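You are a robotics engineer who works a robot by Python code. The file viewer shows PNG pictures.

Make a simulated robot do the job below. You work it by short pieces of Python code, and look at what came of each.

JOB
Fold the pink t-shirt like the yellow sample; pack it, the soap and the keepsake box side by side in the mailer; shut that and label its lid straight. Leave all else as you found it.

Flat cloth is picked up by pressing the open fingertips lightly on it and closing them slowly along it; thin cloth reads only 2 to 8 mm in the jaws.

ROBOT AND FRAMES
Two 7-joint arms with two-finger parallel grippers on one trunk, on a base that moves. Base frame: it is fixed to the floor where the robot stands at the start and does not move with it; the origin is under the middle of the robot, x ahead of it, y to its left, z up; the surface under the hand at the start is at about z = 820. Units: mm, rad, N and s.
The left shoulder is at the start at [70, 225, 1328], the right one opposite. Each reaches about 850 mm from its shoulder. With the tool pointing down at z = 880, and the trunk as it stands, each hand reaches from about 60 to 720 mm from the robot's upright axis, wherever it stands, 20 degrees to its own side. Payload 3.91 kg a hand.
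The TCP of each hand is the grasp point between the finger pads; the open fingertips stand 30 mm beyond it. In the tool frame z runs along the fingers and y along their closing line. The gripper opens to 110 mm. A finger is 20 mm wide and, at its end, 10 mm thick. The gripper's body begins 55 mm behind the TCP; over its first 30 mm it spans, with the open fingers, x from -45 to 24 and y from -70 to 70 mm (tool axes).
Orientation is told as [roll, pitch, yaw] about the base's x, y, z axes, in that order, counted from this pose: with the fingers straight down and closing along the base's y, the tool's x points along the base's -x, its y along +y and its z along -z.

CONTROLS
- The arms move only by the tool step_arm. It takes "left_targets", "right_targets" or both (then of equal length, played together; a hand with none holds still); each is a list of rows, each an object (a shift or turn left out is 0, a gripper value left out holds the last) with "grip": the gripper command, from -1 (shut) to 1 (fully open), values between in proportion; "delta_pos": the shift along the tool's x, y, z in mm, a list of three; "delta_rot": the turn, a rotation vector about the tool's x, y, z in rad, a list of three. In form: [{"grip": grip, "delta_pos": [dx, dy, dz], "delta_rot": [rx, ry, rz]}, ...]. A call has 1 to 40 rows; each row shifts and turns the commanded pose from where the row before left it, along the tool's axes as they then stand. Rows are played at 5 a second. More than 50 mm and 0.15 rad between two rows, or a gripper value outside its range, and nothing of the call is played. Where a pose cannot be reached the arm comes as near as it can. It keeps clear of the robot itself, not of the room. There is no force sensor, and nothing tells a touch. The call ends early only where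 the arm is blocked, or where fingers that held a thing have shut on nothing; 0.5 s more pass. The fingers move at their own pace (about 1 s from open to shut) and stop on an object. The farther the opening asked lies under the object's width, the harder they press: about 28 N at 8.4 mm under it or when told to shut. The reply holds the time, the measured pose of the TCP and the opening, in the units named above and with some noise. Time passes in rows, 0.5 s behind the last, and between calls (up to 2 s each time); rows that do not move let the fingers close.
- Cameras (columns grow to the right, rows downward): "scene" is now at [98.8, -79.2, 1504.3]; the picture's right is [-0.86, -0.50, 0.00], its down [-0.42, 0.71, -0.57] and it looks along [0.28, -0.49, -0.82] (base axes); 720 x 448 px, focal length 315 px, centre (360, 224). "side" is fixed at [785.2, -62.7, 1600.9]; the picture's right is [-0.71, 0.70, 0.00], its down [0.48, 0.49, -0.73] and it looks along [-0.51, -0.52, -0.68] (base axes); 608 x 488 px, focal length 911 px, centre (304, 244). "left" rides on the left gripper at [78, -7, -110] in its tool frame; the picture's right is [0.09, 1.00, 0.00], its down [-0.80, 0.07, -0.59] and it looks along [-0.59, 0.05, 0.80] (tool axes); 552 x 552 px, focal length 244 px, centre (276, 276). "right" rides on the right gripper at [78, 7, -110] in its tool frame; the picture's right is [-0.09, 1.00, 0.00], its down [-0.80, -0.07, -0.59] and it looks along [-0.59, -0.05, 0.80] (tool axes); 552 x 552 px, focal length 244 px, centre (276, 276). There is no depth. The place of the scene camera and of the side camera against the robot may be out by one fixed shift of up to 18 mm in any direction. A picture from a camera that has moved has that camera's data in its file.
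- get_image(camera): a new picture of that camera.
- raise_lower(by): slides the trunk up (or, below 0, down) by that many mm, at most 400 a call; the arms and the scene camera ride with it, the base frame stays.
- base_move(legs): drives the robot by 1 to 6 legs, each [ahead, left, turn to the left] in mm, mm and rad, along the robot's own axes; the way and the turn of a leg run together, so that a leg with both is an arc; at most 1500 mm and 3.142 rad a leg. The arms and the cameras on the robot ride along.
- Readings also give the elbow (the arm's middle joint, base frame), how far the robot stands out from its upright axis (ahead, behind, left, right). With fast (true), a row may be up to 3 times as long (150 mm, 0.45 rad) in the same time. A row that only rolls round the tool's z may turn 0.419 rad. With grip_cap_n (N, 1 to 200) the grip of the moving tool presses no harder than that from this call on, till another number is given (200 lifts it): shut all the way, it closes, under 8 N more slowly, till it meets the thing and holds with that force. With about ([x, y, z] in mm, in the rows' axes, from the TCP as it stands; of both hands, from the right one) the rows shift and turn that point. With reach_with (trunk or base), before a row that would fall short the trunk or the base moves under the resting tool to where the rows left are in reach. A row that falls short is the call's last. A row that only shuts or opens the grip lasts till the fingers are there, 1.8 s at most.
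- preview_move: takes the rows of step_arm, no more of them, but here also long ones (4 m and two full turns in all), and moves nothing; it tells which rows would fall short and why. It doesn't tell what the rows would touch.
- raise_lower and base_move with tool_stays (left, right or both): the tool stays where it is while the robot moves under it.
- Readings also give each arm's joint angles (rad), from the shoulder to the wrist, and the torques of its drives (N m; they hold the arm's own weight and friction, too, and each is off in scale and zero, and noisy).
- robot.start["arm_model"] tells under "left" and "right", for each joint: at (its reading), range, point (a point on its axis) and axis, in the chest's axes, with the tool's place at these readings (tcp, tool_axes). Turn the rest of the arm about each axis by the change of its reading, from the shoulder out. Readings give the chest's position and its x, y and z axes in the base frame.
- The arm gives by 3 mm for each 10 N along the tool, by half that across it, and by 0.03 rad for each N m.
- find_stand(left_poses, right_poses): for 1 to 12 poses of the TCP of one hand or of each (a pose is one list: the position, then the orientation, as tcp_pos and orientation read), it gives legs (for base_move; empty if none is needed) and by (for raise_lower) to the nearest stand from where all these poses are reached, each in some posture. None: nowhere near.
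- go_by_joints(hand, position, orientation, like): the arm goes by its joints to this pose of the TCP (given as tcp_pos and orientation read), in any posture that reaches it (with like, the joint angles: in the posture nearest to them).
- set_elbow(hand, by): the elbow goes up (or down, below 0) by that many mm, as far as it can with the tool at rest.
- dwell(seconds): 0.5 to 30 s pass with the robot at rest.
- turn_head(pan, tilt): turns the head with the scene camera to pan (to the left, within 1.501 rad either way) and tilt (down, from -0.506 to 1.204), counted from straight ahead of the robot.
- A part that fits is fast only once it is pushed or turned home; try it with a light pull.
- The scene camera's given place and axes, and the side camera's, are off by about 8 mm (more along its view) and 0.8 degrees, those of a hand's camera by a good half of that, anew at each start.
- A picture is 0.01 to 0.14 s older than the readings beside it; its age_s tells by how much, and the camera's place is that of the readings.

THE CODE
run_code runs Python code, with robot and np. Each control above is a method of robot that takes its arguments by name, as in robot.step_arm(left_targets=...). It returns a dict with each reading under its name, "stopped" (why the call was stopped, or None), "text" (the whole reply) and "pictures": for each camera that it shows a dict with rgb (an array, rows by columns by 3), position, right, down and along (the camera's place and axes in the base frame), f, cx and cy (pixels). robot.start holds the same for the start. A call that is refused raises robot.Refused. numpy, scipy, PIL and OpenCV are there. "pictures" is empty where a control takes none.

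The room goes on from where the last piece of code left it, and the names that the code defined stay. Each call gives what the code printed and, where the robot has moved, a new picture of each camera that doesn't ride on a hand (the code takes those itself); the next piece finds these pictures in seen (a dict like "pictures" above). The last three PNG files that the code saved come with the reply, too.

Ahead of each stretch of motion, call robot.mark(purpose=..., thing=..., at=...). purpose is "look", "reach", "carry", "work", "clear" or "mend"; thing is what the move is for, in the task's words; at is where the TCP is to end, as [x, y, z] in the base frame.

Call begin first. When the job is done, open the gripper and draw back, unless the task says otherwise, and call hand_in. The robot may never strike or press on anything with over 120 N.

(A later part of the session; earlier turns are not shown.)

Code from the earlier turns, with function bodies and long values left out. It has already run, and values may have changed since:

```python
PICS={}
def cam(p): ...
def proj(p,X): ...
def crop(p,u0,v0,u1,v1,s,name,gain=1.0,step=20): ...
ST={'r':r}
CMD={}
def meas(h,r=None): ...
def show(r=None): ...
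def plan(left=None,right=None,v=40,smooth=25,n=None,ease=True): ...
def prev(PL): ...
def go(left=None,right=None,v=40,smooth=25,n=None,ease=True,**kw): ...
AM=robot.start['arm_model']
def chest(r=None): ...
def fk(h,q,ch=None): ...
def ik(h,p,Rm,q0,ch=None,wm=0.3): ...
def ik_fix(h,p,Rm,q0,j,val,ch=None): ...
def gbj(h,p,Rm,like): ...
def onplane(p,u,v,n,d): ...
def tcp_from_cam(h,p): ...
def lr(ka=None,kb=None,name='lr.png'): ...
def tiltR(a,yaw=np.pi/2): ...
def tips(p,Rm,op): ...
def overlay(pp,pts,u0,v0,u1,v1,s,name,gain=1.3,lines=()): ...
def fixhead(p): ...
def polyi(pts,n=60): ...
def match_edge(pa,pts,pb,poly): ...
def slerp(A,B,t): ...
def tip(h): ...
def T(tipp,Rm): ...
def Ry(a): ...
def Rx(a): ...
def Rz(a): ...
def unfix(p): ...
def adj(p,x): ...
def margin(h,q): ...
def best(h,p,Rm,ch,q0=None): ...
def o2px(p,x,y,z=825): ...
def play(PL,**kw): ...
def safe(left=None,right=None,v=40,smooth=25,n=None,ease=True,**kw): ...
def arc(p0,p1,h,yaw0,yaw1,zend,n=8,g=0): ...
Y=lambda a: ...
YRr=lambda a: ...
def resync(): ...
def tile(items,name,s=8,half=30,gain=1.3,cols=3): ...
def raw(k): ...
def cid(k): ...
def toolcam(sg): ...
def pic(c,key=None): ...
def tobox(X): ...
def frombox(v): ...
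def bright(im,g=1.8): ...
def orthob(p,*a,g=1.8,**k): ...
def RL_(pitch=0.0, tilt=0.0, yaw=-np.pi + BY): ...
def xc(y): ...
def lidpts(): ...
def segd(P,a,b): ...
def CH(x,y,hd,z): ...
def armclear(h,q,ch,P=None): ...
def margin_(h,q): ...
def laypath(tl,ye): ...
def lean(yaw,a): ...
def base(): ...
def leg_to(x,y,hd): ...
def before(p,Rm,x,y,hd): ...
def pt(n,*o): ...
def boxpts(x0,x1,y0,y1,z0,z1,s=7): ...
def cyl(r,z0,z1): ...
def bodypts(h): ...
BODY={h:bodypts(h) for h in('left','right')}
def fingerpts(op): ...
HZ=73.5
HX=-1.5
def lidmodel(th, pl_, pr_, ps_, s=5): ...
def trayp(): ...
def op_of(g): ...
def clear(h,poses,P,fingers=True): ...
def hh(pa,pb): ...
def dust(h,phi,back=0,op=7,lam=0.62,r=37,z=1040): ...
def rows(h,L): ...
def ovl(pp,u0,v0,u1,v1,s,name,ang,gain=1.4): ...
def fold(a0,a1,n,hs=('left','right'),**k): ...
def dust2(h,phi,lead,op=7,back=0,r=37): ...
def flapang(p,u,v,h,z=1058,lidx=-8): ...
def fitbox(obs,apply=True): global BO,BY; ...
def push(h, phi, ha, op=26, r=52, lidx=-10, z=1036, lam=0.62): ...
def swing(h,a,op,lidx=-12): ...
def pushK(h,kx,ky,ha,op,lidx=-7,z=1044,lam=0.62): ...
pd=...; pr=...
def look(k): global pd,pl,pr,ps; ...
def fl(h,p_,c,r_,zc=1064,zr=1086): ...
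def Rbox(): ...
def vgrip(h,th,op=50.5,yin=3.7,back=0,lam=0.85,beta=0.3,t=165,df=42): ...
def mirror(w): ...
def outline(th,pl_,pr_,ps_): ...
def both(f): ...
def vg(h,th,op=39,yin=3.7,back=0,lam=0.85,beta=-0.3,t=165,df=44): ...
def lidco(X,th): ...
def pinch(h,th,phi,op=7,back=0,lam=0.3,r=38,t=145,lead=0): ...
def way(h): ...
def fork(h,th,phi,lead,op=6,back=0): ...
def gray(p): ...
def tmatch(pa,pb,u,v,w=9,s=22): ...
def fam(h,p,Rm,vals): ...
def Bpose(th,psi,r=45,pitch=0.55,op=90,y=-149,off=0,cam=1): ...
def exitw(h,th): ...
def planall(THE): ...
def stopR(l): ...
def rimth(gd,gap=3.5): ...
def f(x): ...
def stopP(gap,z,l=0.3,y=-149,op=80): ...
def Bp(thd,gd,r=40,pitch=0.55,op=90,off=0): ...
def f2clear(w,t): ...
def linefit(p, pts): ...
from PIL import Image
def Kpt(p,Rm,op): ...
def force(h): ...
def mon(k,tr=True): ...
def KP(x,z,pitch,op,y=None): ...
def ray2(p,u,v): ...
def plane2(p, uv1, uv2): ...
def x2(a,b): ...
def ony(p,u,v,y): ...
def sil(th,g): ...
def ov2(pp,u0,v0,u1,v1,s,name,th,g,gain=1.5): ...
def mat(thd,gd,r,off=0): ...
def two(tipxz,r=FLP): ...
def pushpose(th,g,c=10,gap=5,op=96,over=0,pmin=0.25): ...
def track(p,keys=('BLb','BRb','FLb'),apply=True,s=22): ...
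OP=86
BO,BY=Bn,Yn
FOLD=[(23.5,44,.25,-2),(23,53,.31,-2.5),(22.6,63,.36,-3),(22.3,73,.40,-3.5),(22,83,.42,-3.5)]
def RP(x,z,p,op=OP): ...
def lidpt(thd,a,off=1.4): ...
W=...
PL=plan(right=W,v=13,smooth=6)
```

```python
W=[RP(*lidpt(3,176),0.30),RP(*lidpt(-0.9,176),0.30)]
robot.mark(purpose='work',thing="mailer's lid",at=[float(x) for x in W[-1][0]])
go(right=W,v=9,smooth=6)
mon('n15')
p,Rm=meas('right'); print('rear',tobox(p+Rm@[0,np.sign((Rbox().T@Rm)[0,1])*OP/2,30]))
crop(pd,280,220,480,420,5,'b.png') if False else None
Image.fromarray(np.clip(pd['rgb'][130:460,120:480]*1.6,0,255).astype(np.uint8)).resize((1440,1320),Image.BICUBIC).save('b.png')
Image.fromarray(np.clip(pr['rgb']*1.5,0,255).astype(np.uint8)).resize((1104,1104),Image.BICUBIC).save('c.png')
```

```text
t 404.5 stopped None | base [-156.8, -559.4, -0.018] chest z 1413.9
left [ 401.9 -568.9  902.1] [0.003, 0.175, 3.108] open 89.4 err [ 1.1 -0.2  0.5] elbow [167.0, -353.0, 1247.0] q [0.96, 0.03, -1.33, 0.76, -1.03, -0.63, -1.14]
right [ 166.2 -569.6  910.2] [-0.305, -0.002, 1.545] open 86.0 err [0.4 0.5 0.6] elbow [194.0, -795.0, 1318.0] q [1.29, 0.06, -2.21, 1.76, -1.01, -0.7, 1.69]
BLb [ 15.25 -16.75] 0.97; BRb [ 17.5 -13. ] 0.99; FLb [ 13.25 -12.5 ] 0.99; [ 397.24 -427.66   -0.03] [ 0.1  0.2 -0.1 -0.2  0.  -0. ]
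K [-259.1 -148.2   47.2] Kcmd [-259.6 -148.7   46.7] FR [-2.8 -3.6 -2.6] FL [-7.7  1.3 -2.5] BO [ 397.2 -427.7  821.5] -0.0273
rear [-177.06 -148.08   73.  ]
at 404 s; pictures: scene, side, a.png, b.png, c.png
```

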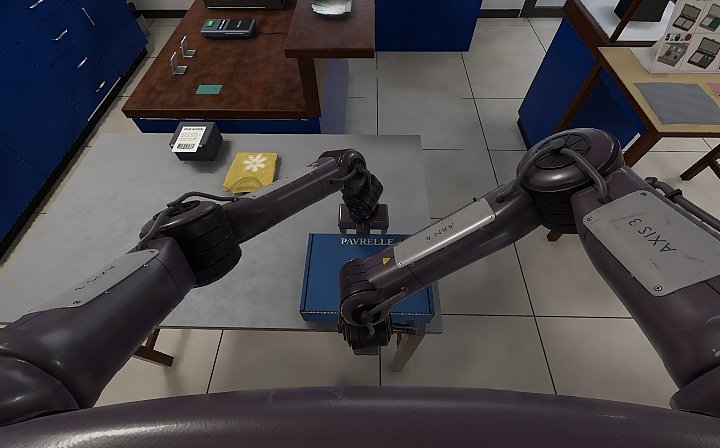

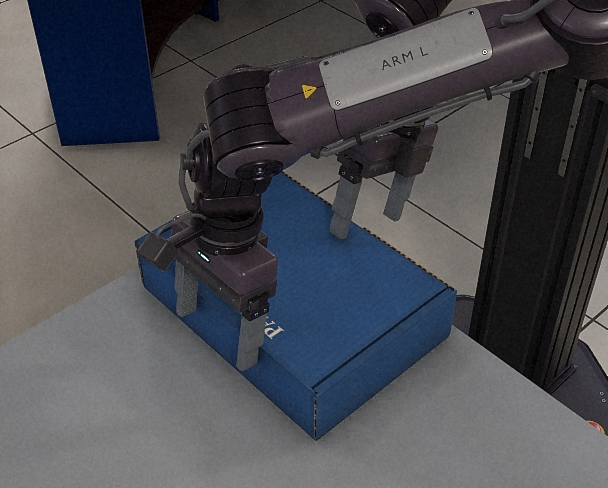

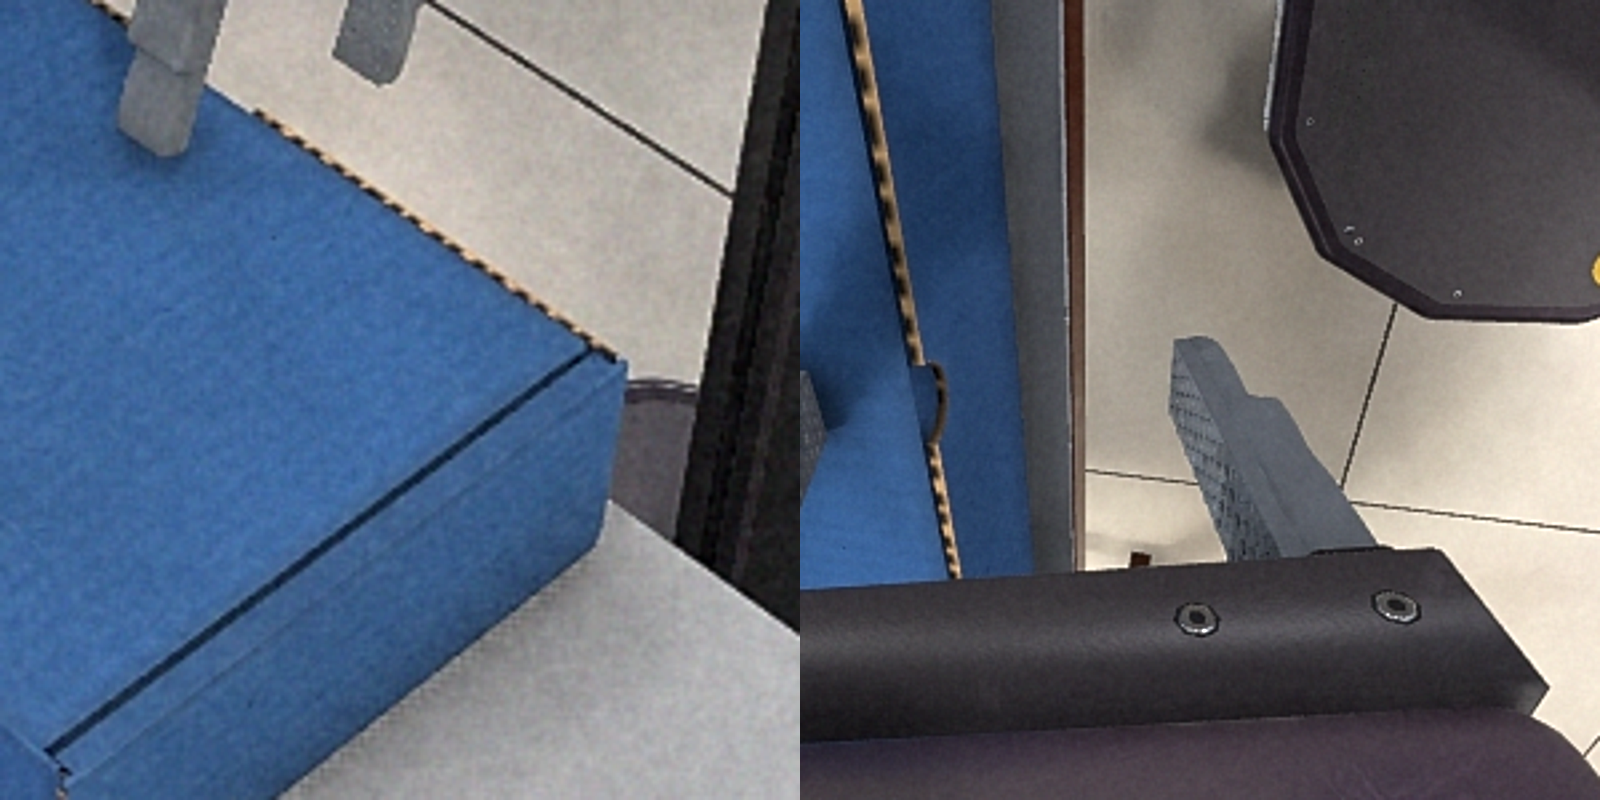

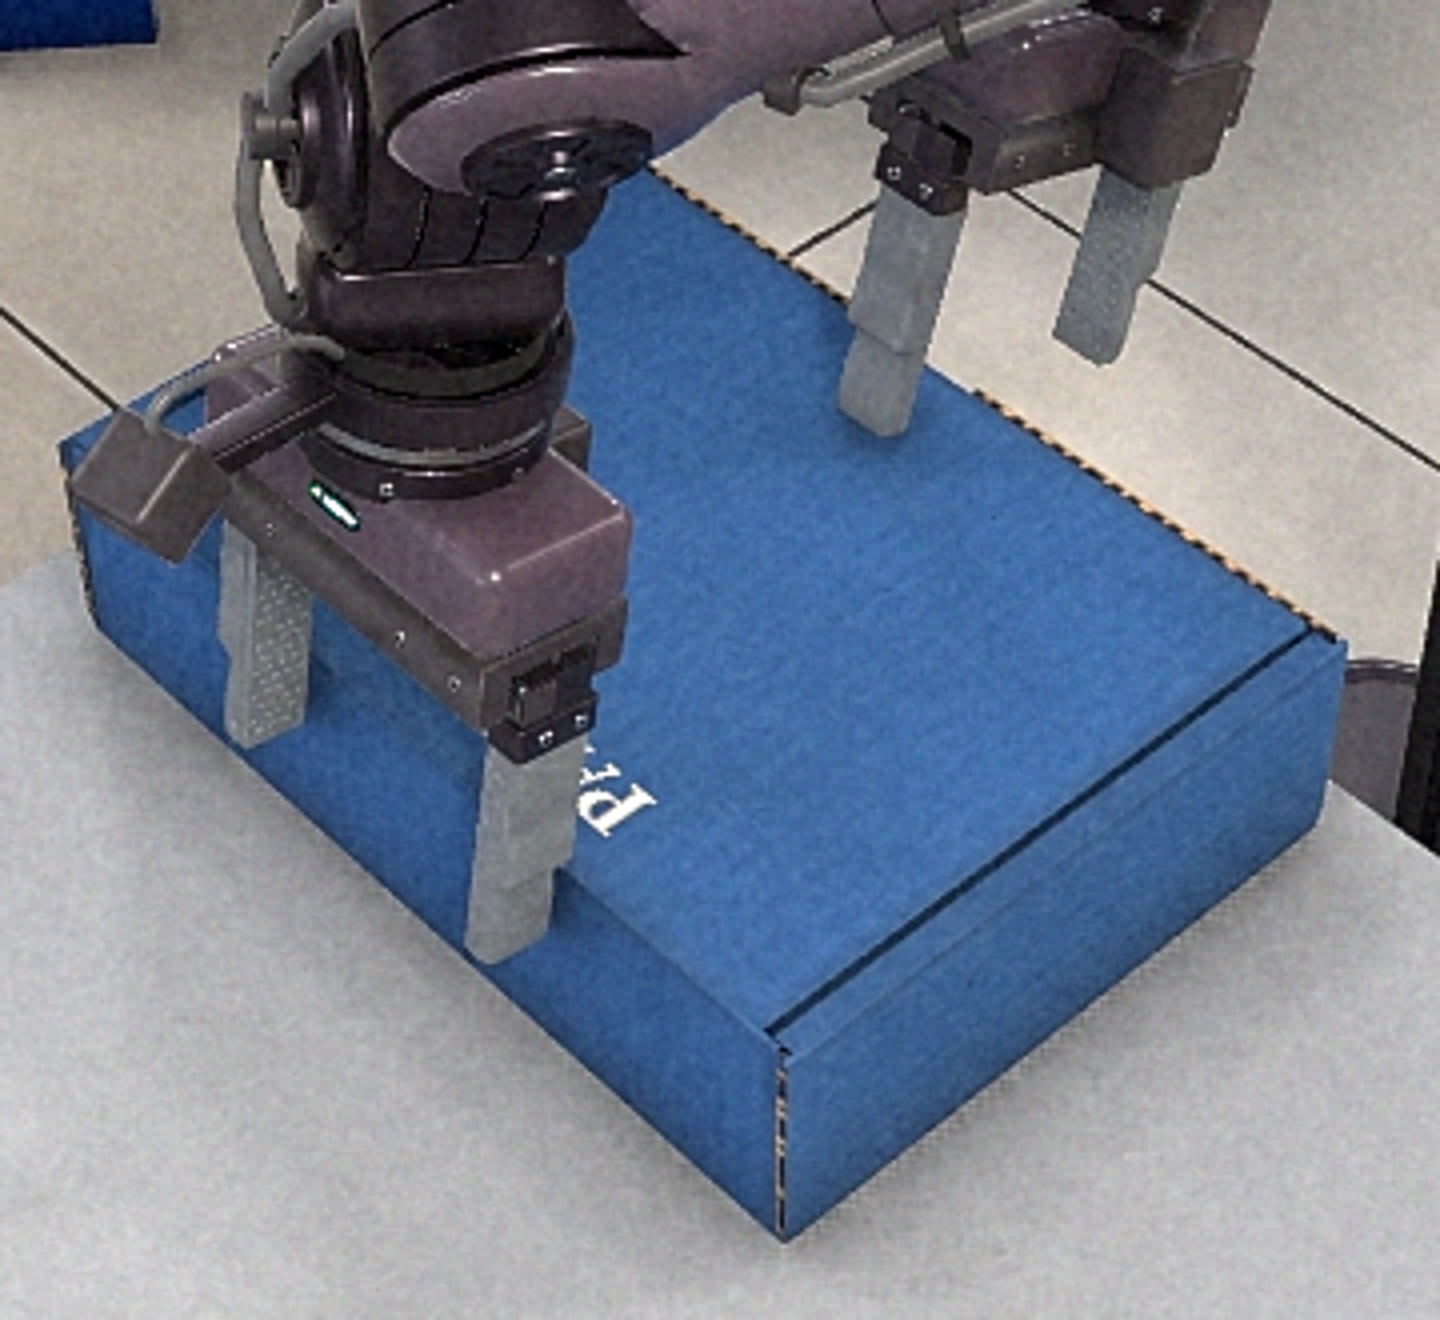

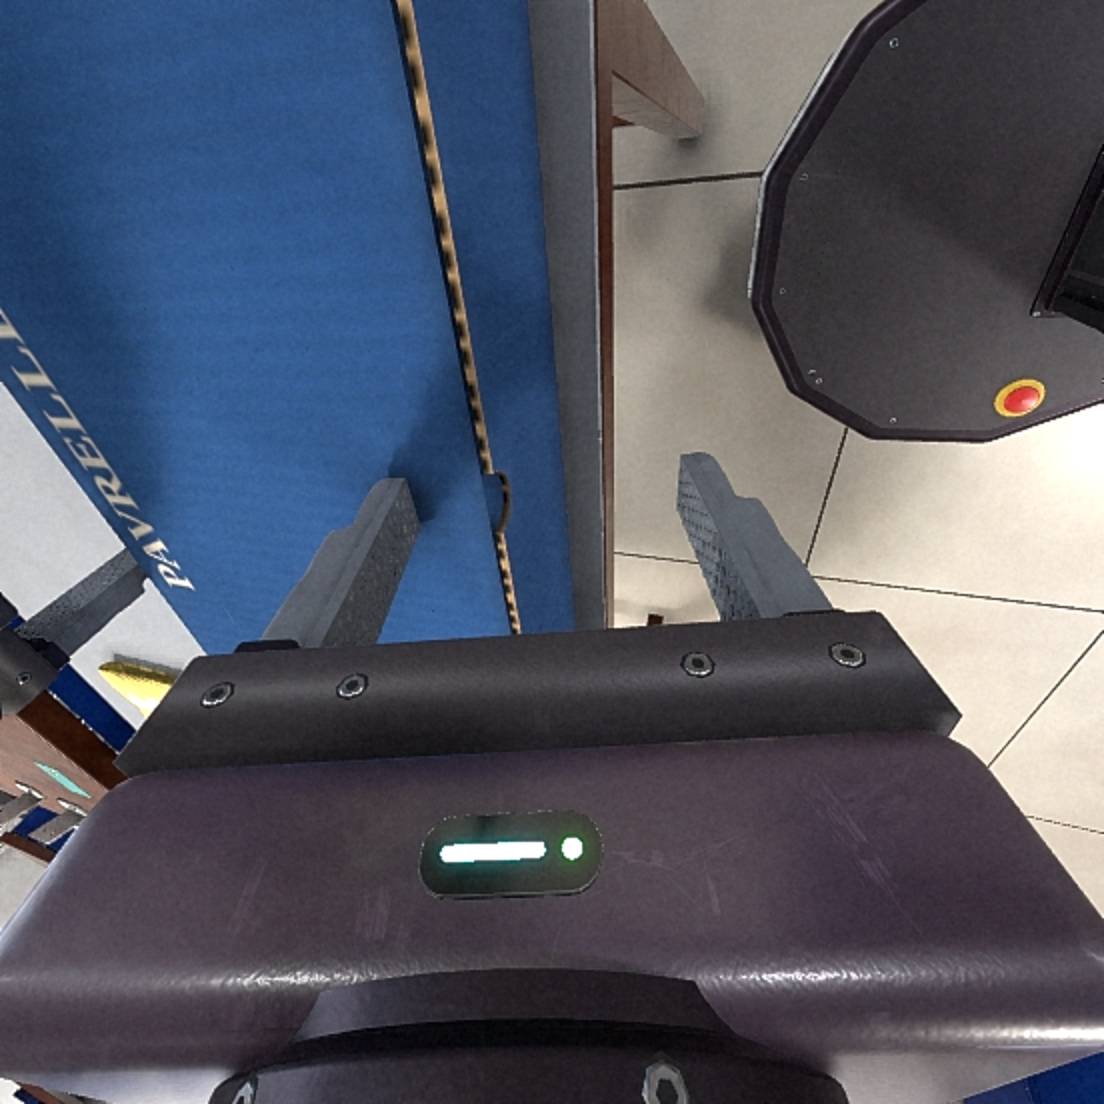

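```python
cand=[]
C=np.array([745,-20,893.])
for k,p in PICS.items():
    o,r_,d,al,f,cx,cy=cam(p); z=(C-o)@al
    if z>50:
        uv=proj(p,C); H,Wd=p['rgb'].shape[:2]
        if 15<uv[0]<Wd-15 and 15<uv[1]<H-15: cand.append((f/np.linalg.norm(C-o),k,np.round(uv),np.round(o)))
cand.sort(key=lambda t:-t[0])
for c in cand[:25]: print(round(c[0],2),c[1:])
```

```text
1.06 ('l25', array([414., 370.]), array([ 625.,  143., 1002.]))
0.92 ('r10', array([ 31., 428.]), array([ 543., -172.,  969.]))
0.91 ('r11', array([ 71., 407.]), array([ 579., -184., 1025.]))
0.63 ('l11', array([352., 496.]), array([529., 290., 966.]))
0.63 ('l10', array([352., 496.]), array([529., 290., 966.]))
0.58 ('l3', array([488., 446.]), array([ 476.,  286., 1002.]))
0.58 ('l0', array([264., 407.]), array([ 362.,  -32., 1073.]))
0.53 ('r5', array([ 28., 225.]), array([ 412., -221., 1136.]))
0.53 ('l1', array([468., 354.]), array([ 444.,  255., 1107.]))
0.42 ('l4', array([442., 310.]), array([ 395.,  293., 1237.]))
0.41 ('s25', array([397., 137.]), array([ 182.,   60., 1401.]))
0.41 ('s26', array([397., 137.]), array([ 182.,   60., 1401.]))
0.41 ('r9', array([ 71., 208.]), array([ 362., -151., 1324.]))
0.41 ('s28', array([398., 136.]), array([ 180.,   61., 1400.]))
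0.41 ('s29', array([397., 137.]), array([ 180.,   61., 1401.]))
0.41 ('s27', array([397., 137.]), array([ 181.,   60., 1402.]))
0.4 ('s21', array([396., 123.]), array([ 137.,   60., 1400.]))
0.4 ('s14', array([397., 123.]), array([ 138.,   63., 1401.]))
0.4 ('s18', array([396., 123.]), array([ 137.,   60., 1401.]))
0.4 ('s19', array([396., 124.]), array([ 137.,   61., 1401.]))
0.4 ('s20', array([396., 124.]), array([ 137.,   60., 1401.]))
0.4 ('s17', array([396., 123.]), array([ 137.,   62., 1401.]))
0.4 ('s15', array([397., 123.]), array([ 137.,   64., 1400.]))
0.4 ('s13', array([397., 123.]), array([ 137.,   63., 1401.]))
0.4 ('s24', array([397., 124.]), array([ 137.,   63., 1401.]))
at 404 s; pictures: none, as the robot has not moved
```

```python
crop(PICS['l25'],330,290,510,440,7,'a.png',1.3)
crop(PICS['r10'],0,330,150,500,7,'b.png',1.3)
crop(PICS['r11'],0,320,160,480,7,'c.png',1.3)
print(AM['left']['range'],AM['right']['range'])
```

```text
[[-1.15192, 2.96706], [-0.40143, 2.56563], [-2.56563, 2.56563], [0.03491, 2.51327], [-1.46608, 1.46608], [-2.00713, 2.00713], [-3.00197, 3.00197]] [[-1.15192, 2.96706], [-0.40143, 2.56563], [-2.56563, 2.56563], [0.03491, 2.51327], [-1.46608, 1.46608], [-2.00713, 2.00713], [-3.00197, 3.00197]]
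at 404 s; pictures: a.png, b.png, c.png
```

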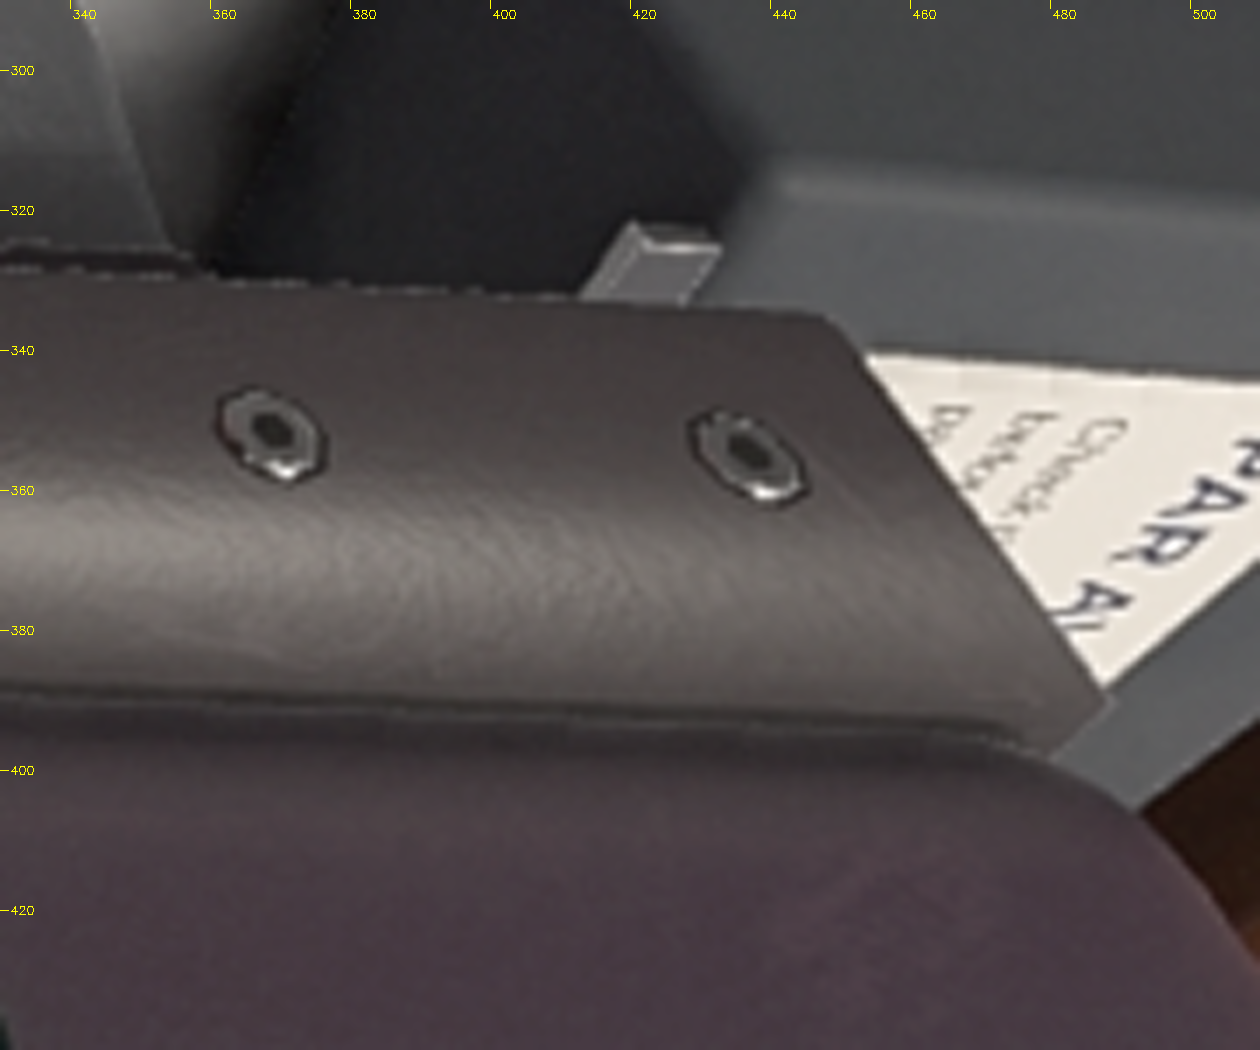

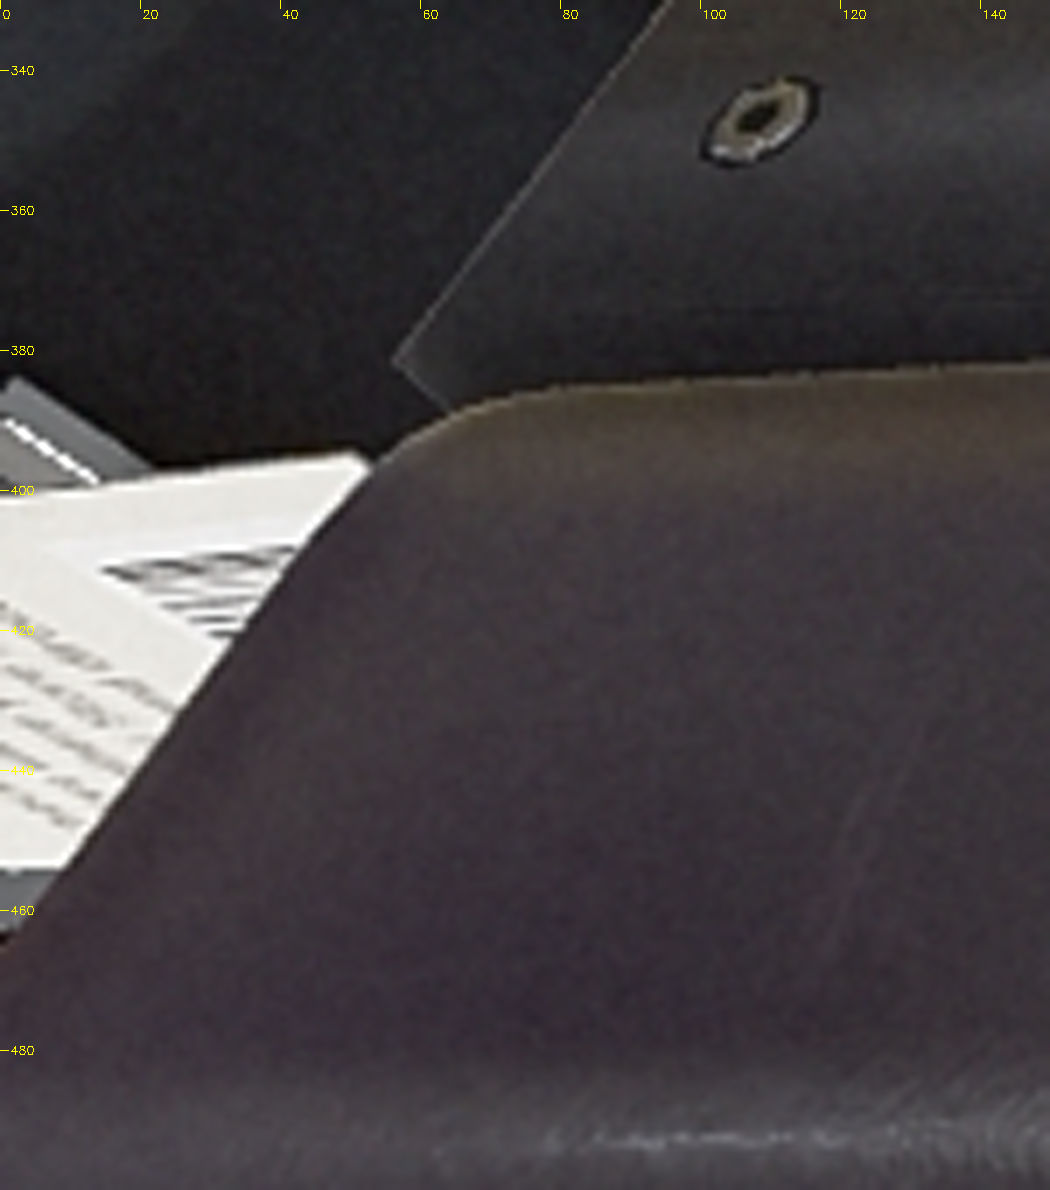

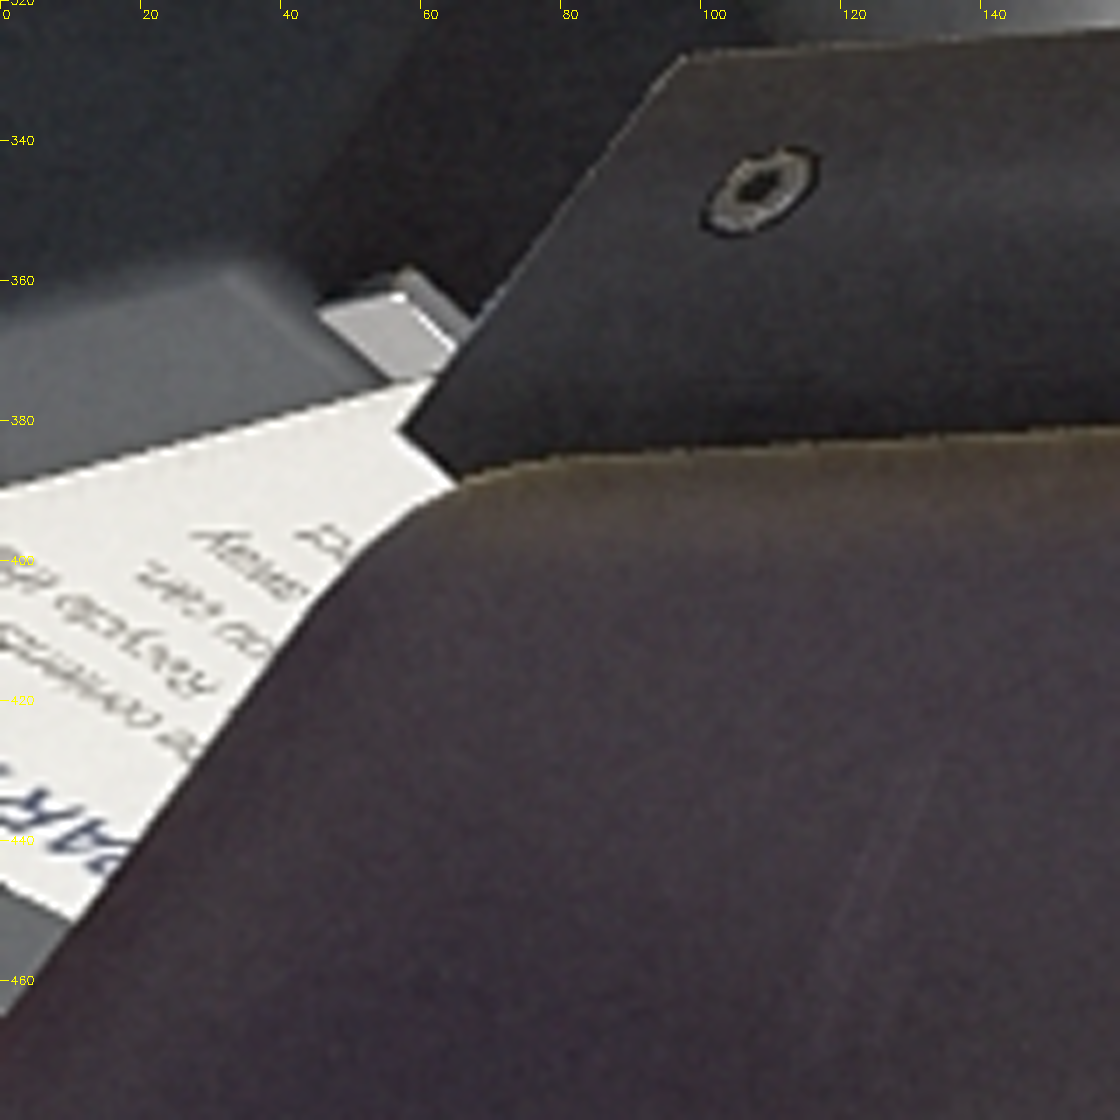

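```python
for i in range(7): print(i,np.round(AM['left']['axis'][i],2),np.round(AM['left']['point'][i],1),round(AM['left']['at'][i],2))
print(AM['left']['tcp'],AM['left']['tool_axes'])
def HR(a,yaw,cs):
    tz=np.array([np.cos(a),0,-np.sin(a)]); tx=np.array([0,cs*1.,0]); return Rz(yaw)@np.stack([tx,np.cross(tz,tx),tz],1)
ql=np.array(ST['r']['left_joint angles']); print(np.round(fk('left',ql)[2]))
```

```text
0 [ 0. -1.  0.] [ 66.1 157.9   0.1] 0.26
1 [0.97 0.   0.26] [ 66.1 227.9  -0.1] -0.12
2 [-0.26  0.12  0.96] [ 89.3 216.7 -86.3] -0.63
3 [-0.59 -0.8  -0.06] [ 158.6  178.9 -282. ] 1.66
4 [-0.32  0.18  0.93] [ 374.7   12.7 -196.5] 0.15
5 [-0.48 -0.88  0.  ] [ 436.   -20.4 -168.8] -1.94
6 [-0.  0.  1.] [ 436.2  -20.6 -223.8] 0.49
[436.8, -20.9, -358.8] [[-1.0, 0.0008, -0.0039], [0.0008, 1.0, -0.0029], [0.0039, -0.0029, -1.0]]
[[ -82. -405. 1414.]
 [ -81. -335. 1414.]
 [  -7. -334. 1362.]
 [ 168. -351. 1246.]
 [ 375. -525. 1153.]
 [ 366. -565. 1091.]
 [ 376. -566. 1037.]]
at 404 s; pictures: none, as the robot has not moved
```

```python
rng=np.random.default_rng(0)
def sols(h,p,Rm,ch,q3s=np.arange(-2.0,1.01,0.25)):
    out=[]
    for v in q3s:
        best=None
        for q0 in ([0.8,0.2,v,1.0,-0.5,-0.3,0],[0.3,0.1,v,1.3,0.8,0,0],[0.5,0.5,v,1.5,0,-0.5,2],[0.5,0.3,v,1.5,0,0.5,-2]):
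            q,e=ik_fix(h,p,Rm,np.array(q0,float),2,v,ch)
            if e<1:
                q[6]=(q[6]+np.pi)%(2*np.pi)-np.pi; best=q; break
        if best is not None: out.append(best)
    return out
def rep(h,p,Rm,ch,tag):
    S=sols(h,p,Rm,ch); print(tag)
    for q in S:
        m=margin_(h,q)
        if m>0.1: print('   ',np.round(q,2),'m',round(m,2),'elbow',np.round(fk(h,q,ch)[2][3]))
a=0.3
for cs in (1,-1):
    Rm=HR(a,-0.038,cs); p=T([722,-19,893],Rm)
    for bx,by,cz in [(-50,-300,1300),(-100,-300,1200),(0,-350,1400)]:
        rep('left',p,Rm,CH(bx,by,0,cz),f'cs{cs} base {bx},{by} z{cz}')
```

```text
cs1 base -50,-300 z1300
    [ 1.12  0.59 -2.    0.93  0.41 -0.37  0.19] m 0.57 elbow [ 249.   79. 1179.]
    [ 1.    0.61 -1.75  0.93  0.39 -0.31  0.01] m 0.82 elbow [ 234.   84. 1159.]
    [ 0.88  0.61 -1.5   0.94  0.35 -0.25 -0.18] m 0.91 elbow [ 219.   83. 1138.]
    [ 0.77  0.59 -1.25  0.95  0.3  -0.2  -0.37] m 0.91 elbow [ 204.   78. 1118.]
    [ 0.66  0.54 -1.    0.96  0.24 -0.16 -0.56] m 0.92 elbow [ 191.   68. 1097.]
    [ 0.57  0.47 -0.75  0.96  0.16 -0.13 -0.76] m 0.87 elbow [ 179.   52. 1078.]
    [ 0.5   0.38 -0.5   0.97  0.07 -0.11 -0.98] m 0.78 elbow [ 169.   30. 1060.]
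    [ 0.45  0.27 -0.25  0.97 -0.03 -0.1  -1.22] m 0.67 elbow [ 163.    1. 1046.]
    [ 0.43  0.14  0.    0.96 -0.13 -0.12 -1.47] m 0.54 elbow [ 162.  -32. 1039.]
    [ 0.45  0.01  0.25  0.96 -0.22 -0.15 -1.72] m 0.41 elbow [ 166.  -66. 1038.]
    [ 0.49 -0.11  0.5   0.95 -0.31 -0.21 -1.97] m 0.29 elbow [ 176.  -98. 1045.]
    [ 0.56 -0.22  0.75  0.94 -0.37 -0.27 -2.21] m 0.18 elbow [ 189. -125. 1058.]
cs1 base -100,-300 z1200
    [ 1.35  0.62 -2.    1.    0.2  -0.36  0.26] m 0.57 elbow [ 215.   87. 1135.]
    [ 1.22  0.65 -1.75  1.    0.17 -0.33  0.07] m 0.82 elbow [ 204.   93. 1111.]
    [ 1.1   0.65 -1.5   1.    0.13 -0.31 -0.11] m 0.97 elbow [ 192.   94. 1087.]
    [ 0.97  0.63 -1.25  1.01  0.09 -0.29 -0.3 ] m 0.97 elbow [ 182.   89. 1062.]
    [ 0.86  0.58 -1.    1.01  0.05 -0.28 -0.5 ] m 0.97 elbow [ 172.   79. 1038.]
    [ 0.75  0.51 -0.75  1.01  0.   -0.27 -0.71] m 0.91 elbow [ 163.   62. 1014.]
    [ 0.67  0.41 -0.5   1.01 -0.05 -0.28 -0.93] m 0.81 elbow [157.  38. 993.]
    [ 0.62  0.29 -0.25  1.   -0.11 -0.29 -1.18] m 0.69 elbow [153.   7. 976.]
    [ 0.6   0.14  0.    1.   -0.16 -0.32 -1.44] m 0.55 elbow [153. -30. 966.]
    [ 0.61 -0.    0.25  1.   -0.2  -0.36 -1.72] m 0.4 elbow [157. -68. 966.]
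    [ 0.66 -0.14  0.5   1.   -0.23 -0.4  -1.99] m 0.26 elbow [ 166. -105.  975.]
    [ 0.74 -0.26  0.75  1.   -0.24 -0.45 -2.25] m 0.14 elbow [ 177. -136.  993.]
cs1 base 0,-350 z1400
    [ 0.84  0.47 -2.    0.53  0.61 -0.21  0.28] m 0.5 elbow [ 269.   -4. 1210.]
    [ 0.77  0.48 -1.75  0.55  0.58 -0.1   0.09] m 0.51 elbow [ 259.   -2. 1200.]
    [ 0.7   0.48 -1.5   0.57  0.53 -0.01 -0.11] m 0.54 elbow [ 248.   -1. 1191.]
    [ 0.63  0.47 -1.25  0.6   0.45  0.07 -0.32] m 0.57 elbow [ 237.   -3. 1181.]
    [ 0.56  0.45 -1.    0.63  0.36  0.13 -0.52] m 0.6 elbow [ 226.   -7. 1171.]
    [ 0.5   0.41 -0.75  0.66  0.24  0.18 -0.74] m 0.62 elbow [ 216.  -14. 1161.]
    [ 0.45  0.36 -0.5   0.68  0.11  0.21 -0.97] m 0.64 elbow [ 209.  -26. 1152.]
    [ 0.42  0.29 -0.25  0.68 -0.03  0.22 -1.21] m 0.64 elbow [ 205.  -42. 1144.]
    [ 0.41  0.21  0.    0.67 -0.18  0.2  -1.46] m 0.61 elbow [ 205.  -59. 1140.]
    [ 0.43  0.14  0.25  0.64 -0.31  0.16 -1.71] m 0.54 elbow [ 211.  -77. 1139.]
    [ 0.47  0.07  0.5   0.61 -0.43  0.09 -1.95] m 0.47 elbow [ 219.  -93. 1141.]
    [ 0.51  0.01  0.75  0.57 -0.52 -0.   -2.19] m 0.41 elbow [ 229. -105. 1146.]
    [ 0.57 -0.03  1.    0.55 -0.58 -0.11 -2.41] m 0.37 elbow [ 240. -116. 1153.]
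cs-1 base -50,-300 z1300
    [ 0.77  0.59 -1.25  0.95  0.3  -0.2   2.78] m 0.23 elbow [ 204.   78. 1118.]
    [ 0.66  0.54 -1.    0.96  0.24 -0.16  2.58] m 0.42 elbow [ 191.   68. 1097.]
    [ 0.57  0.47 -0.75  0.96  0.16 -0.13  2.38] m 0.62 elbow [ 179.   52. 1078.]
    [ 0.5   0.38 -0.5   0.97  0.07 -0.11  2.16] m 0.78 elbow [ 169.   30. 1060.]
    [ 0.45  0.27 -0.25  0.97 -0.03 -0.1   1.92] m 0.67 elbow [ 163.    1. 1046.]
    [ 0.43  0.14  0.    0.96 -0.13 -0.12  1.68] m 0.54 elbow [ 162.  -32. 1039.]
    [ 0.45  0.01  0.25  0.96 -0.22 -0.15  1.42] m 0.41 elbow [ 166.  -66. 1038.]
    [ 0.49 -0.12  0.5   0.95 -0.31 -0.21  1.18] m 0.29 elbow [ 176.  -98. 1045.]
    [ 0.56 -0.22  0.75  0.94 -0.37 -0.28  0.94] m 0.18 elbow [ 189. -125. 1058.]
cs-1 base -100,-300 z1200
    [ 1.35  0.62 -2.    1.    0.19 -0.36 -2.88] m 0.12 elbow [ 215.   87. 1135.]
    [ 0.97  0.63 -1.25  1.01  0.09 -0.29  2.84] m 0.16 elbow [ 182.   89. 1062.]
    [ 0.86  0.58 -1.    1.01  0.05 -0.28  2.64] m 0.36 elbow [ 172.   79. 1038.]
    [ 0.75  0.51 -0.75  1.01  0.   -0.27  2.43] m 0.57 elbow [ 163.   62. 1014.]
    [ 0.67  0.41 -0.5   1.01 -0.05 -0.28  2.21] m 0.8 elbow [157.  38. 993.]
    [ 0.62  0.28 -0.25  1.01 -0.11 -0.29  1.96] m 0.69 elbow [153.   7. 976.]
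    [ 0.6   0.14  0.    1.   -0.16 -0.32  1.7 ] m 0.55 elbow [153. -30. 966.]
    [ 0.61 -0.    0.25  1.   -0.2  -0.36  1.43] m 0.4 elbow [157. -68. 966.]
    [ 0.66 -0.14  0.5   1.   -0.22 -0.4   1.15] m 0.26 elbow [ 166. -105.  975.]
    [ 0.74 -0.26  0.75  1.   -0.24 -0.45  0.89] m 0.14 elbow [ 177. -136.  993.]
cs-1 base 0,-350 z1400
    [ 0.84  0.47 -2.    0.53  0.61 -0.21 -2.86] m 0.14 elbow [ 269.   -4. 1210.]
    [ 0.63  0.47 -1.25  0.6   0.45  0.07  2.83] m 0.18 elbow [ 237.   -2. 1181.]
    [ 0.56  0.45 -1.    0.63  0.36  0.13  2.62] m 0.38 elbow [ 226.   -7. 1171.]
    [ 0.5   0.41 -0.75  0.66  0.24  0.18  2.4 ] m 0.6 elbow [ 216.  -14. 1161.]
    [ 0.45  0.36 -0.5   0.68  0.11  0.21  2.17] m 0.64 elbow [ 209.  -26. 1152.]
    [ 0.42  0.29 -0.25  0.68 -0.03  0.22  1.93] m 0.65 elbow [ 205.  -42. 1144.]
    [ 0.41  0.21  0.    0.67 -0.18  0.2   1.68] m 0.61 elbow [ 205.  -60. 1140.]
    [ 0.43  0.14  0.25  0.65 -0.31  0.15  1.44] m 0.54 elbow [ 211.  -77. 1139.]
    [ 0.47  0.07  0.5   0.61 -0.43  0.09  1.19] m 0.47 elbow [ 219.  -93. 1141.]
    [ 0.51  0.01  0.75  0.58 -0.52 -0.    0.96] m 0.41 elbow [ 229. -105. 1146.]
    [ 0.57 -0.03  1.    0.55 -0.58 -0.11  0.73] m 0.37 elbow [ 240. -116. 1153.]
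at 404 s; pictures: none, as the robot has not moved
```

```python
for bx,by,hd,cz in [(-300,-650,0,1300),(-350,-600,0,1300),(-400,-600,0,1300),(-300,-700,0.2,1300),(-250,-650,0.,1400),(-300,-560,0,1350)]:
    ch=CH(bx,by,hd,cz)
    for a in (0.15,0.45):
        Rm=HR(a,BY,1); p=T(frombox([-140,-149,90]),Rm)
        S=sols('left',p,Rm,ch,np.arange(-2,0.6,0.5)); print(bx,by,hd,cz,'a',a)
        for q in S:
            m=margin_('left',q)
            if m>0.1: print('   ',np.round(q,2),'m',round(m,2),'elbow',np.round(fk('left',q,ch)[2][3]))
```

```text
-300 -650 0 1300 a 0.15
    [ 0.43  0.48 -1.5   1.57  1.18 -0.5  -1.01] m 0.29 elbow [-114. -302. 1050.]
    [ 0.07  0.35 -1.    1.62  0.9  -0.23 -1.25] m 0.56 elbow [-199. -335. 1014.]
    [-0.24  0.02 -0.5   1.68  0.47 -0.01 -1.61] m 0.42 elbow [-284. -428. 1004.]
-300 -650 0 1300 a 0.45
    [ 1.    0.59 -2.    1.78  0.86 -1.1  -0.45] m 0.57 elbow [ -17. -270. 1154.]
    [ 0.57  0.59 -1.5   1.77  0.91 -0.91 -0.89] m 0.56 elbow [ -90. -272. 1081.]
    [ 0.16  0.42 -1.    1.79  0.8  -0.7  -1.26] m 0.66 elbow [-176. -316. 1024.]
    [-0.2  -0.01 -0.5   1.82  0.52 -0.47 -1.72] m 0.39 elbow [-272. -436. 1002.]
-350 -600 0 1300 a 0.15
    [ 0.87  0.28 -2.    1.31  1.2  -0.89 -0.62] m 0.27 elbow [ -62. -307. 1105.]
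    [ 0.54  0.29 -1.5   1.34  1.09 -0.55 -0.93] m 0.38 elbow [-130. -305. 1049.]
    [ 0.21  0.16 -1.    1.4   0.87 -0.24 -1.25] m 0.57 elbow [-208. -340. 1010.]
    [-0.06 -0.14 -0.5   1.46  0.48  0.01 -1.66] m 0.26 elbow [-282. -424. 1004.]
-350 -600 0 1300 a 0.45
    [ 1.15  0.42 -2.    1.6   0.38 -1.15  0.03] m 0.57 elbow [ -28. -266. 1178.]
    [ 0.68  0.41 -1.5   1.56  0.75 -0.95 -0.74] m 0.72 elbow [-102. -270. 1081.]
    [ 0.29  0.23 -1.    1.56  0.76 -0.7  -1.25] m 0.63 elbow [-185. -322. 1019.]
    [-0.02 -0.17 -0.5   1.58  0.56 -0.44 -1.77] m 0.23 elbow [-270. -434. 1006.]
-400 -600 0 1300 a 0.15
    [ 0.95  0.25 -2.    1.18  0.97 -0.89 -0.38] m 0.5 elbow [ -96. -316. 1121.]
    [ 0.63  0.25 -1.5   1.19  0.96 -0.57 -0.78] m 0.51 elbow [-154. -319. 1063.]
    [ 0.34  0.12 -1.    1.23  0.8  -0.26 -1.14] m 0.53 elbow [-219. -352. 1022.]
    [ 0.11 -0.14 -0.5   1.29  0.49 -0.01 -1.58] m 0.26 elbow [-281. -424. 1008.]
-400 -600 0 1300 a 0.45
    [ 1.23  0.36 -2.    1.44  0.1  -1.05  0.3 ] m 0.57 elbow [ -63. -285. 1197.]
    [ 0.79  0.38 -1.5   1.41  0.51 -0.92 -0.51] m 0.78 elbow [-127. -279. 1100.]
    [ 0.43  0.2  -1.    1.4   0.62 -0.71 -1.09] m 0.61 elbow [-198. -328. 1034.]
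    [ 0.15 -0.15 -0.5   1.41  0.52 -0.47 -1.65] m 0.25 elbow [-268. -426. 1011.]
-300 -700 0.2 1300 a 0.15
    [ 0.85  0.42 -2.    1.49  1.14 -0.69 -0.65] m 0.33 elbow [ -97. -320. 1107.]
    [ 0.49  0.45 -1.5   1.53  0.96 -0.42 -0.92] m 0.51 elbow [-170. -327. 1054.]
    [ 0.13  0.33 -1.    1.57  0.69 -0.2  -1.22] m 0.73 elbow [-245. -376. 1014.]
    [-0.17  0.   -0.5   1.61  0.28 -0.03 -1.62] m 0.4 elbow [-307. -479. 1001.]
-300 -700 0.2 1300 a 0.45
    [ 1.08  0.53 -2.    1.72  0.56 -0.97 -0.25] m 0.57 elbow [ -77. -284. 1167.]
    [ 0.64  0.55 -1.5   1.72  0.62 -0.82 -0.74] m 0.79 elbow [-148. -295. 1088.]
    [ 0.23  0.39 -1.    1.73  0.54 -0.66 -1.17] m 0.79 elbow [-224. -353. 1025.]
    [-0.13 -0.03 -0.5   1.74  0.32 -0.5  -1.69] m 0.37 elbow [-293. -487. 1000.]
-250 -650 0.0 1400 a 0.15
    [ 0.26  0.34 -1.5   1.24  1.22 -0.28 -0.86] m 0.25 elbow [-105. -341. 1121.]
    [-0.03  0.25 -1.    1.32  0.94  0.04 -1.13] m 0.53 elbow [-180. -366. 1104.]
    [-0.28 -0.   -0.5   1.4   0.49  0.28 -1.5 ] m 0.4 elbow [-248. -433. 1107.]
-250 -650 0.0 1400 a 0.45
    [ 0.71  0.48 -2.    1.52  1.1  -0.92 -0.57] m 0.37 elbow [  -7. -302. 1187.]
    [ 0.35  0.49 -1.5   1.54  1.   -0.66 -0.88] m 0.46 elbow [ -86. -299. 1143.]
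    [-0.01  0.35 -1.    1.58  0.81 -0.41 -1.19] m 0.65 elbow [-172. -335. 1112.]
    [-0.31  0.01 -0.5   1.62  0.48 -0.19 -1.59] m 0.41 elbow [-254. -428. 1108.]
-300 -560 0 1350 a 0.15
    [ 0.69  0.11 -2.    1.11  1.32 -0.83 -0.69] m 0.15 elbow [ -47. -316. 1113.]
    [ 0.39  0.13 -1.5   1.16  1.18 -0.42 -0.97] m 0.28 elbow [-115. -314. 1073.]
    [ 0.09  0.02 -1.    1.24  0.93 -0.05 -1.28] m 0.42 elbow [-192. -344. 1052.]
    [-0.17 -0.24 -0.5   1.33  0.48  0.22 -1.71] m 0.16 elbow [-261. -415. 1062.]
-300 -560 0 1350 a 0.45
    [ 0.91  0.27 -2.    1.45  0.83 -1.14 -0.37] m 0.57 elbow [  -4. -270. 1163.]
    [ 0.5   0.25 -1.5   1.42  0.98 -0.83 -0.95] m 0.48 elbow [ -88. -278. 1091.]
    [ 0.14  0.08 -1.    1.45  0.86 -0.51 -1.37] m 0.48 elbow [-179. -327. 1054.]
    [-0.17 -0.29 -0.5   1.5   0.55 -0.21 -1.84] m 0.11 elbow [-262. -428. 1067.]
at 404 s; pictures: none, as the robot has not moved
```

```python
FB=(10,-300,-0.02)
LY=-0.038
Rpre=HR(0.25,LY,1); Ppre=T([630,-15,950],Rpre)
pL,RL=before(Ppre,Rpre,*FB); print(np.round(pL))
ch=CH(*FB,1414)
for a,tp_ in [(0.16,[720,-19,893]),(0.25,[630,-15,950]),(0.16,[720,-19,960])]:
    Rm=HR(a,LY,1); S=sols('left',T(tp_,Rm),Rm,ch,[-1.5,-1.25,-1]); print([(np.round(q,2).tolist(),round(margin_('left',q),2)) for q in S])
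p0,R0=CMD['left'][:2]
WL=[(p0+[6,0,4],R0,None),(p0+[12,25,75],slerp(R0,RL,0.08),80),(0.5*(p0+pL)+[5,0,85],slerp(R0,RL,0.5),55),(pL,RL,36)]
pr0,Rr0=CMD['right'][:2]
WR=[(pr0+[0,0,8],Rr0,None),(pr0+[5,-10,60],Rr0,70),(pr0+[22,-60,105],Rr0,45),(np.array([200,-670,1030.]),Rr0,30)]
PL=plan(WL,WR,v=42,smooth=25)
print(len(PL['left']),hh(PL['left'],PL['right']))
for p,Rm,g in PL['left']:
    B=p+np.vstack([BODY['left'],fingerpts(op_of(g))])@Rm.T; Bb=(B-BO)@Rz(BY)
    ins=(Bb[:,0]>-215)&(Bb[:,0]<3)&(Bb[:,1]<10)&(Bb[:,1]>-310)
    print(np.round(p),round(B[:,2].min()),'over box',round(Bb[ins,2].min()-75) if ins.any() else None)
r=prev(PL)
```

```text
[ 434. -272.  957.]
[([0.61, 0.16, -1.25, 0.15, 0.72, 0.25, -0.23], np.float64(0.11)), ([0.55, 0.23, -1.0, 0.35, 0.61, 0.31, -0.49], np.float64(0.31))]
[([0.53, 0.84, -1.5, 1.32, 0.77, -0.3, -0.37], np.float64(0.69)), ([0.38, 0.81, -1.25, 1.33, 0.7, -0.23, -0.49], np.float64(0.77)), ([0.23, 0.76, -1.0, 1.35, 0.6, -0.15, -0.62], np.float64(0.86))]
[([0.67, 0.6, -1.5, 0.91, 0.71, -0.18, -0.25], np.float64(0.75)), ([0.56, 0.58, -1.25, 0.93, 0.64, -0.08, -0.41], np.float64(0.83)), ([0.45, 0.54, -1.0, 0.96, 0.54, 0.01, -0.59], np.float64(0.92))]
18 [121, 119, 117, 115, 119, 129, 144, 161, 180, 196, 211, 227, 244, 261, 279, 295, 306, 311]
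[ 406. -566.  912.] 880 over box 13
[ 410. -557.  940.] 906 over box 44
[ 413. -542.  972.] 936 over box 72
[ 414. -524.  983.] 943 over box 74
[ 416. -505.  989.] 946 over box 71
[ 417. -486.  994.] 950 over box 74
[ 419. -467. 1000.] 954 over box 76
[ 420. -447. 1006.] 959 over box 80
[ 422. -428. 1012.] 964 over box 136
[ 423. -409. 1010.] 962 over box 139
[ 425. -390. 1003.] 955 over box 146
[ 426. -371.  995.] 949 over box None
[ 427. -351.  988.] 943 over box None
[ 429. -332.  980.] 937 over box None
[ 430. -313.  973.] 926 over box None
[ 432. -293.  966.] 914 over box None
[ 433. -279.  960.] 907 over box None
[ 434. -272.  957.] 903 over box None
18 rows: every row is in reach
at 404 s; pictures: scene, side
```

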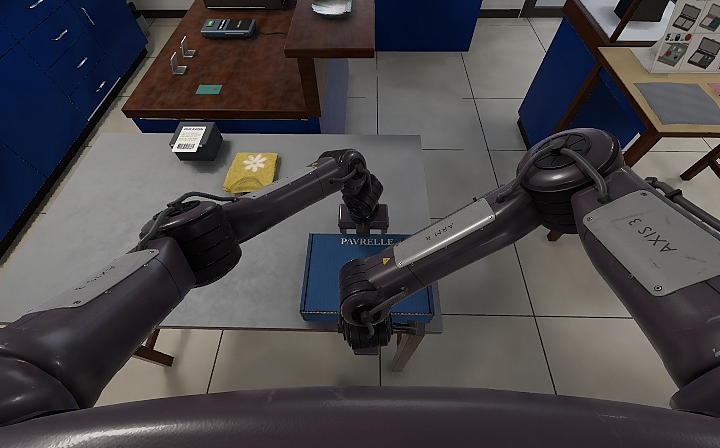

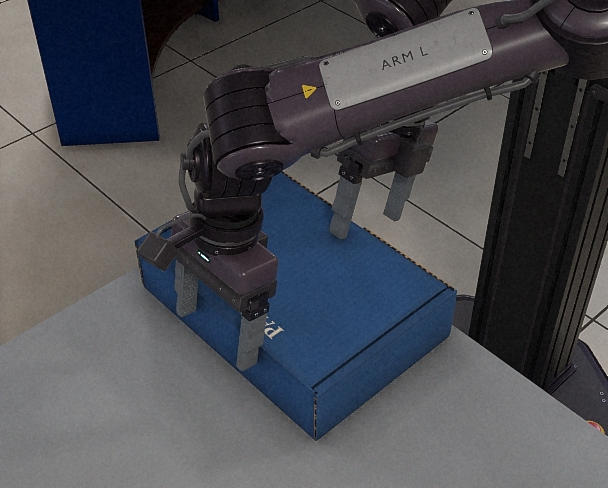

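```python
robot.mark(purpose='work',thing="mailer's lid",at=[float(x) for x in CMD['right'][0]+[0,0,-2]])
go(right=[(CMD['right'][0]+[0,0,-2],None,None)],n=1)
Ppre=T([630,-15,1020],Rpre); pL,RL=before(Ppre,Rpre,*FB)
p0,R0=CMD['left'][:2]
WL=[(p0+[7,0,3],R0,None),(p0+[14,25,75],slerp(R0,RL,0.08),80),(0.5*(p0+pL)+[5,0,55],slerp(R0,RL,0.5),55),(pL,RL,36)]
pr0,Rr0=CMD['right'][:2]
WR=[(pr0+[0,0,6],Rr0,None),(pr0+[5,-10,65],Rr0,70),(pr0+[22,-60,125],Rr0,45),(np.array([200,-670,1075.]),Rr0,30)]
PL=plan(WL,WR,v=44,smooth=20)
print(len(PL['left']),hh(PL['left'],PL['right'])); prev(PL)
robot.mark(purpose='clear',thing="mailer",at=[float(x) for x in pL])
play(PL); show()
look('m0'); track(pd,s=8)
Image.fromarray(np.clip(pd['rgb'][130:460,120:480]*1.6,0,255).astype(np.uint8)).resize((1440,1320),Image.BICUBIC).save('b.png')
```

```text
t 404.9 stopped None | base [-156.7, -559.4, -0.018] chest z 1413.9
left [ 402.  -568.9  902. ] [0.003, 0.175, 3.108] open 89.4 err [ 1.2 -0.2  0.4] elbow [167.0, -353.0, 1247.0] q [0.96, 0.03, -1.33, 0.76, -1.03, -0.63, -1.14]
right [ 166.2 -569.6  908. ] [-0.305, -0.002, 1.546] open 86.0 err [0.4 0.5 0.4] elbow [194.0, -794.0, 1317.0] q [1.28, 0.06, -2.21, 1.75, -1.0, -0.7, 1.69]
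17 [122, 121, 117, 116, 121, 132, 149, 169, 188, 204, 221, 239, 257, 275, 291, 302, 307]
17 rows: every row is in reach
t 409.9 stopped None | base [-156.7, -559.4, -0.018] chest z 1412.8
left [ 433.6 -271.7 1027.5] [1.325, 0.002, -1.609] open 36.4 err [-0.1  0.4  0.1] elbow [-23.0, -103.9, 1233.0] q [0.24, 0.95, -0.99, 1.63, 0.58, -0.31, -0.6]
right [ 200.  -670.3 1075.6] [-0.302, 0.0, 1.539] open 28.9 err [ 0.  -0.3  0.6] elbow [173.0, -929.0, 1440.0] q [1.71, 0.53, -2.04, 2.27, -1.23, -0.46, 1.71]
BLb [ 15.25 -16.5 ] 0.97; BRb [ 17.5  -13.25] 0.99; FLb [ 6.25 -7.5 ] 0.97; [ 400.91 -428.68   -0.03] [-3.2  1.5 -1.7  0.3  5.2 -3.1]
at 410 s; pictures: scene, side, b.png
```

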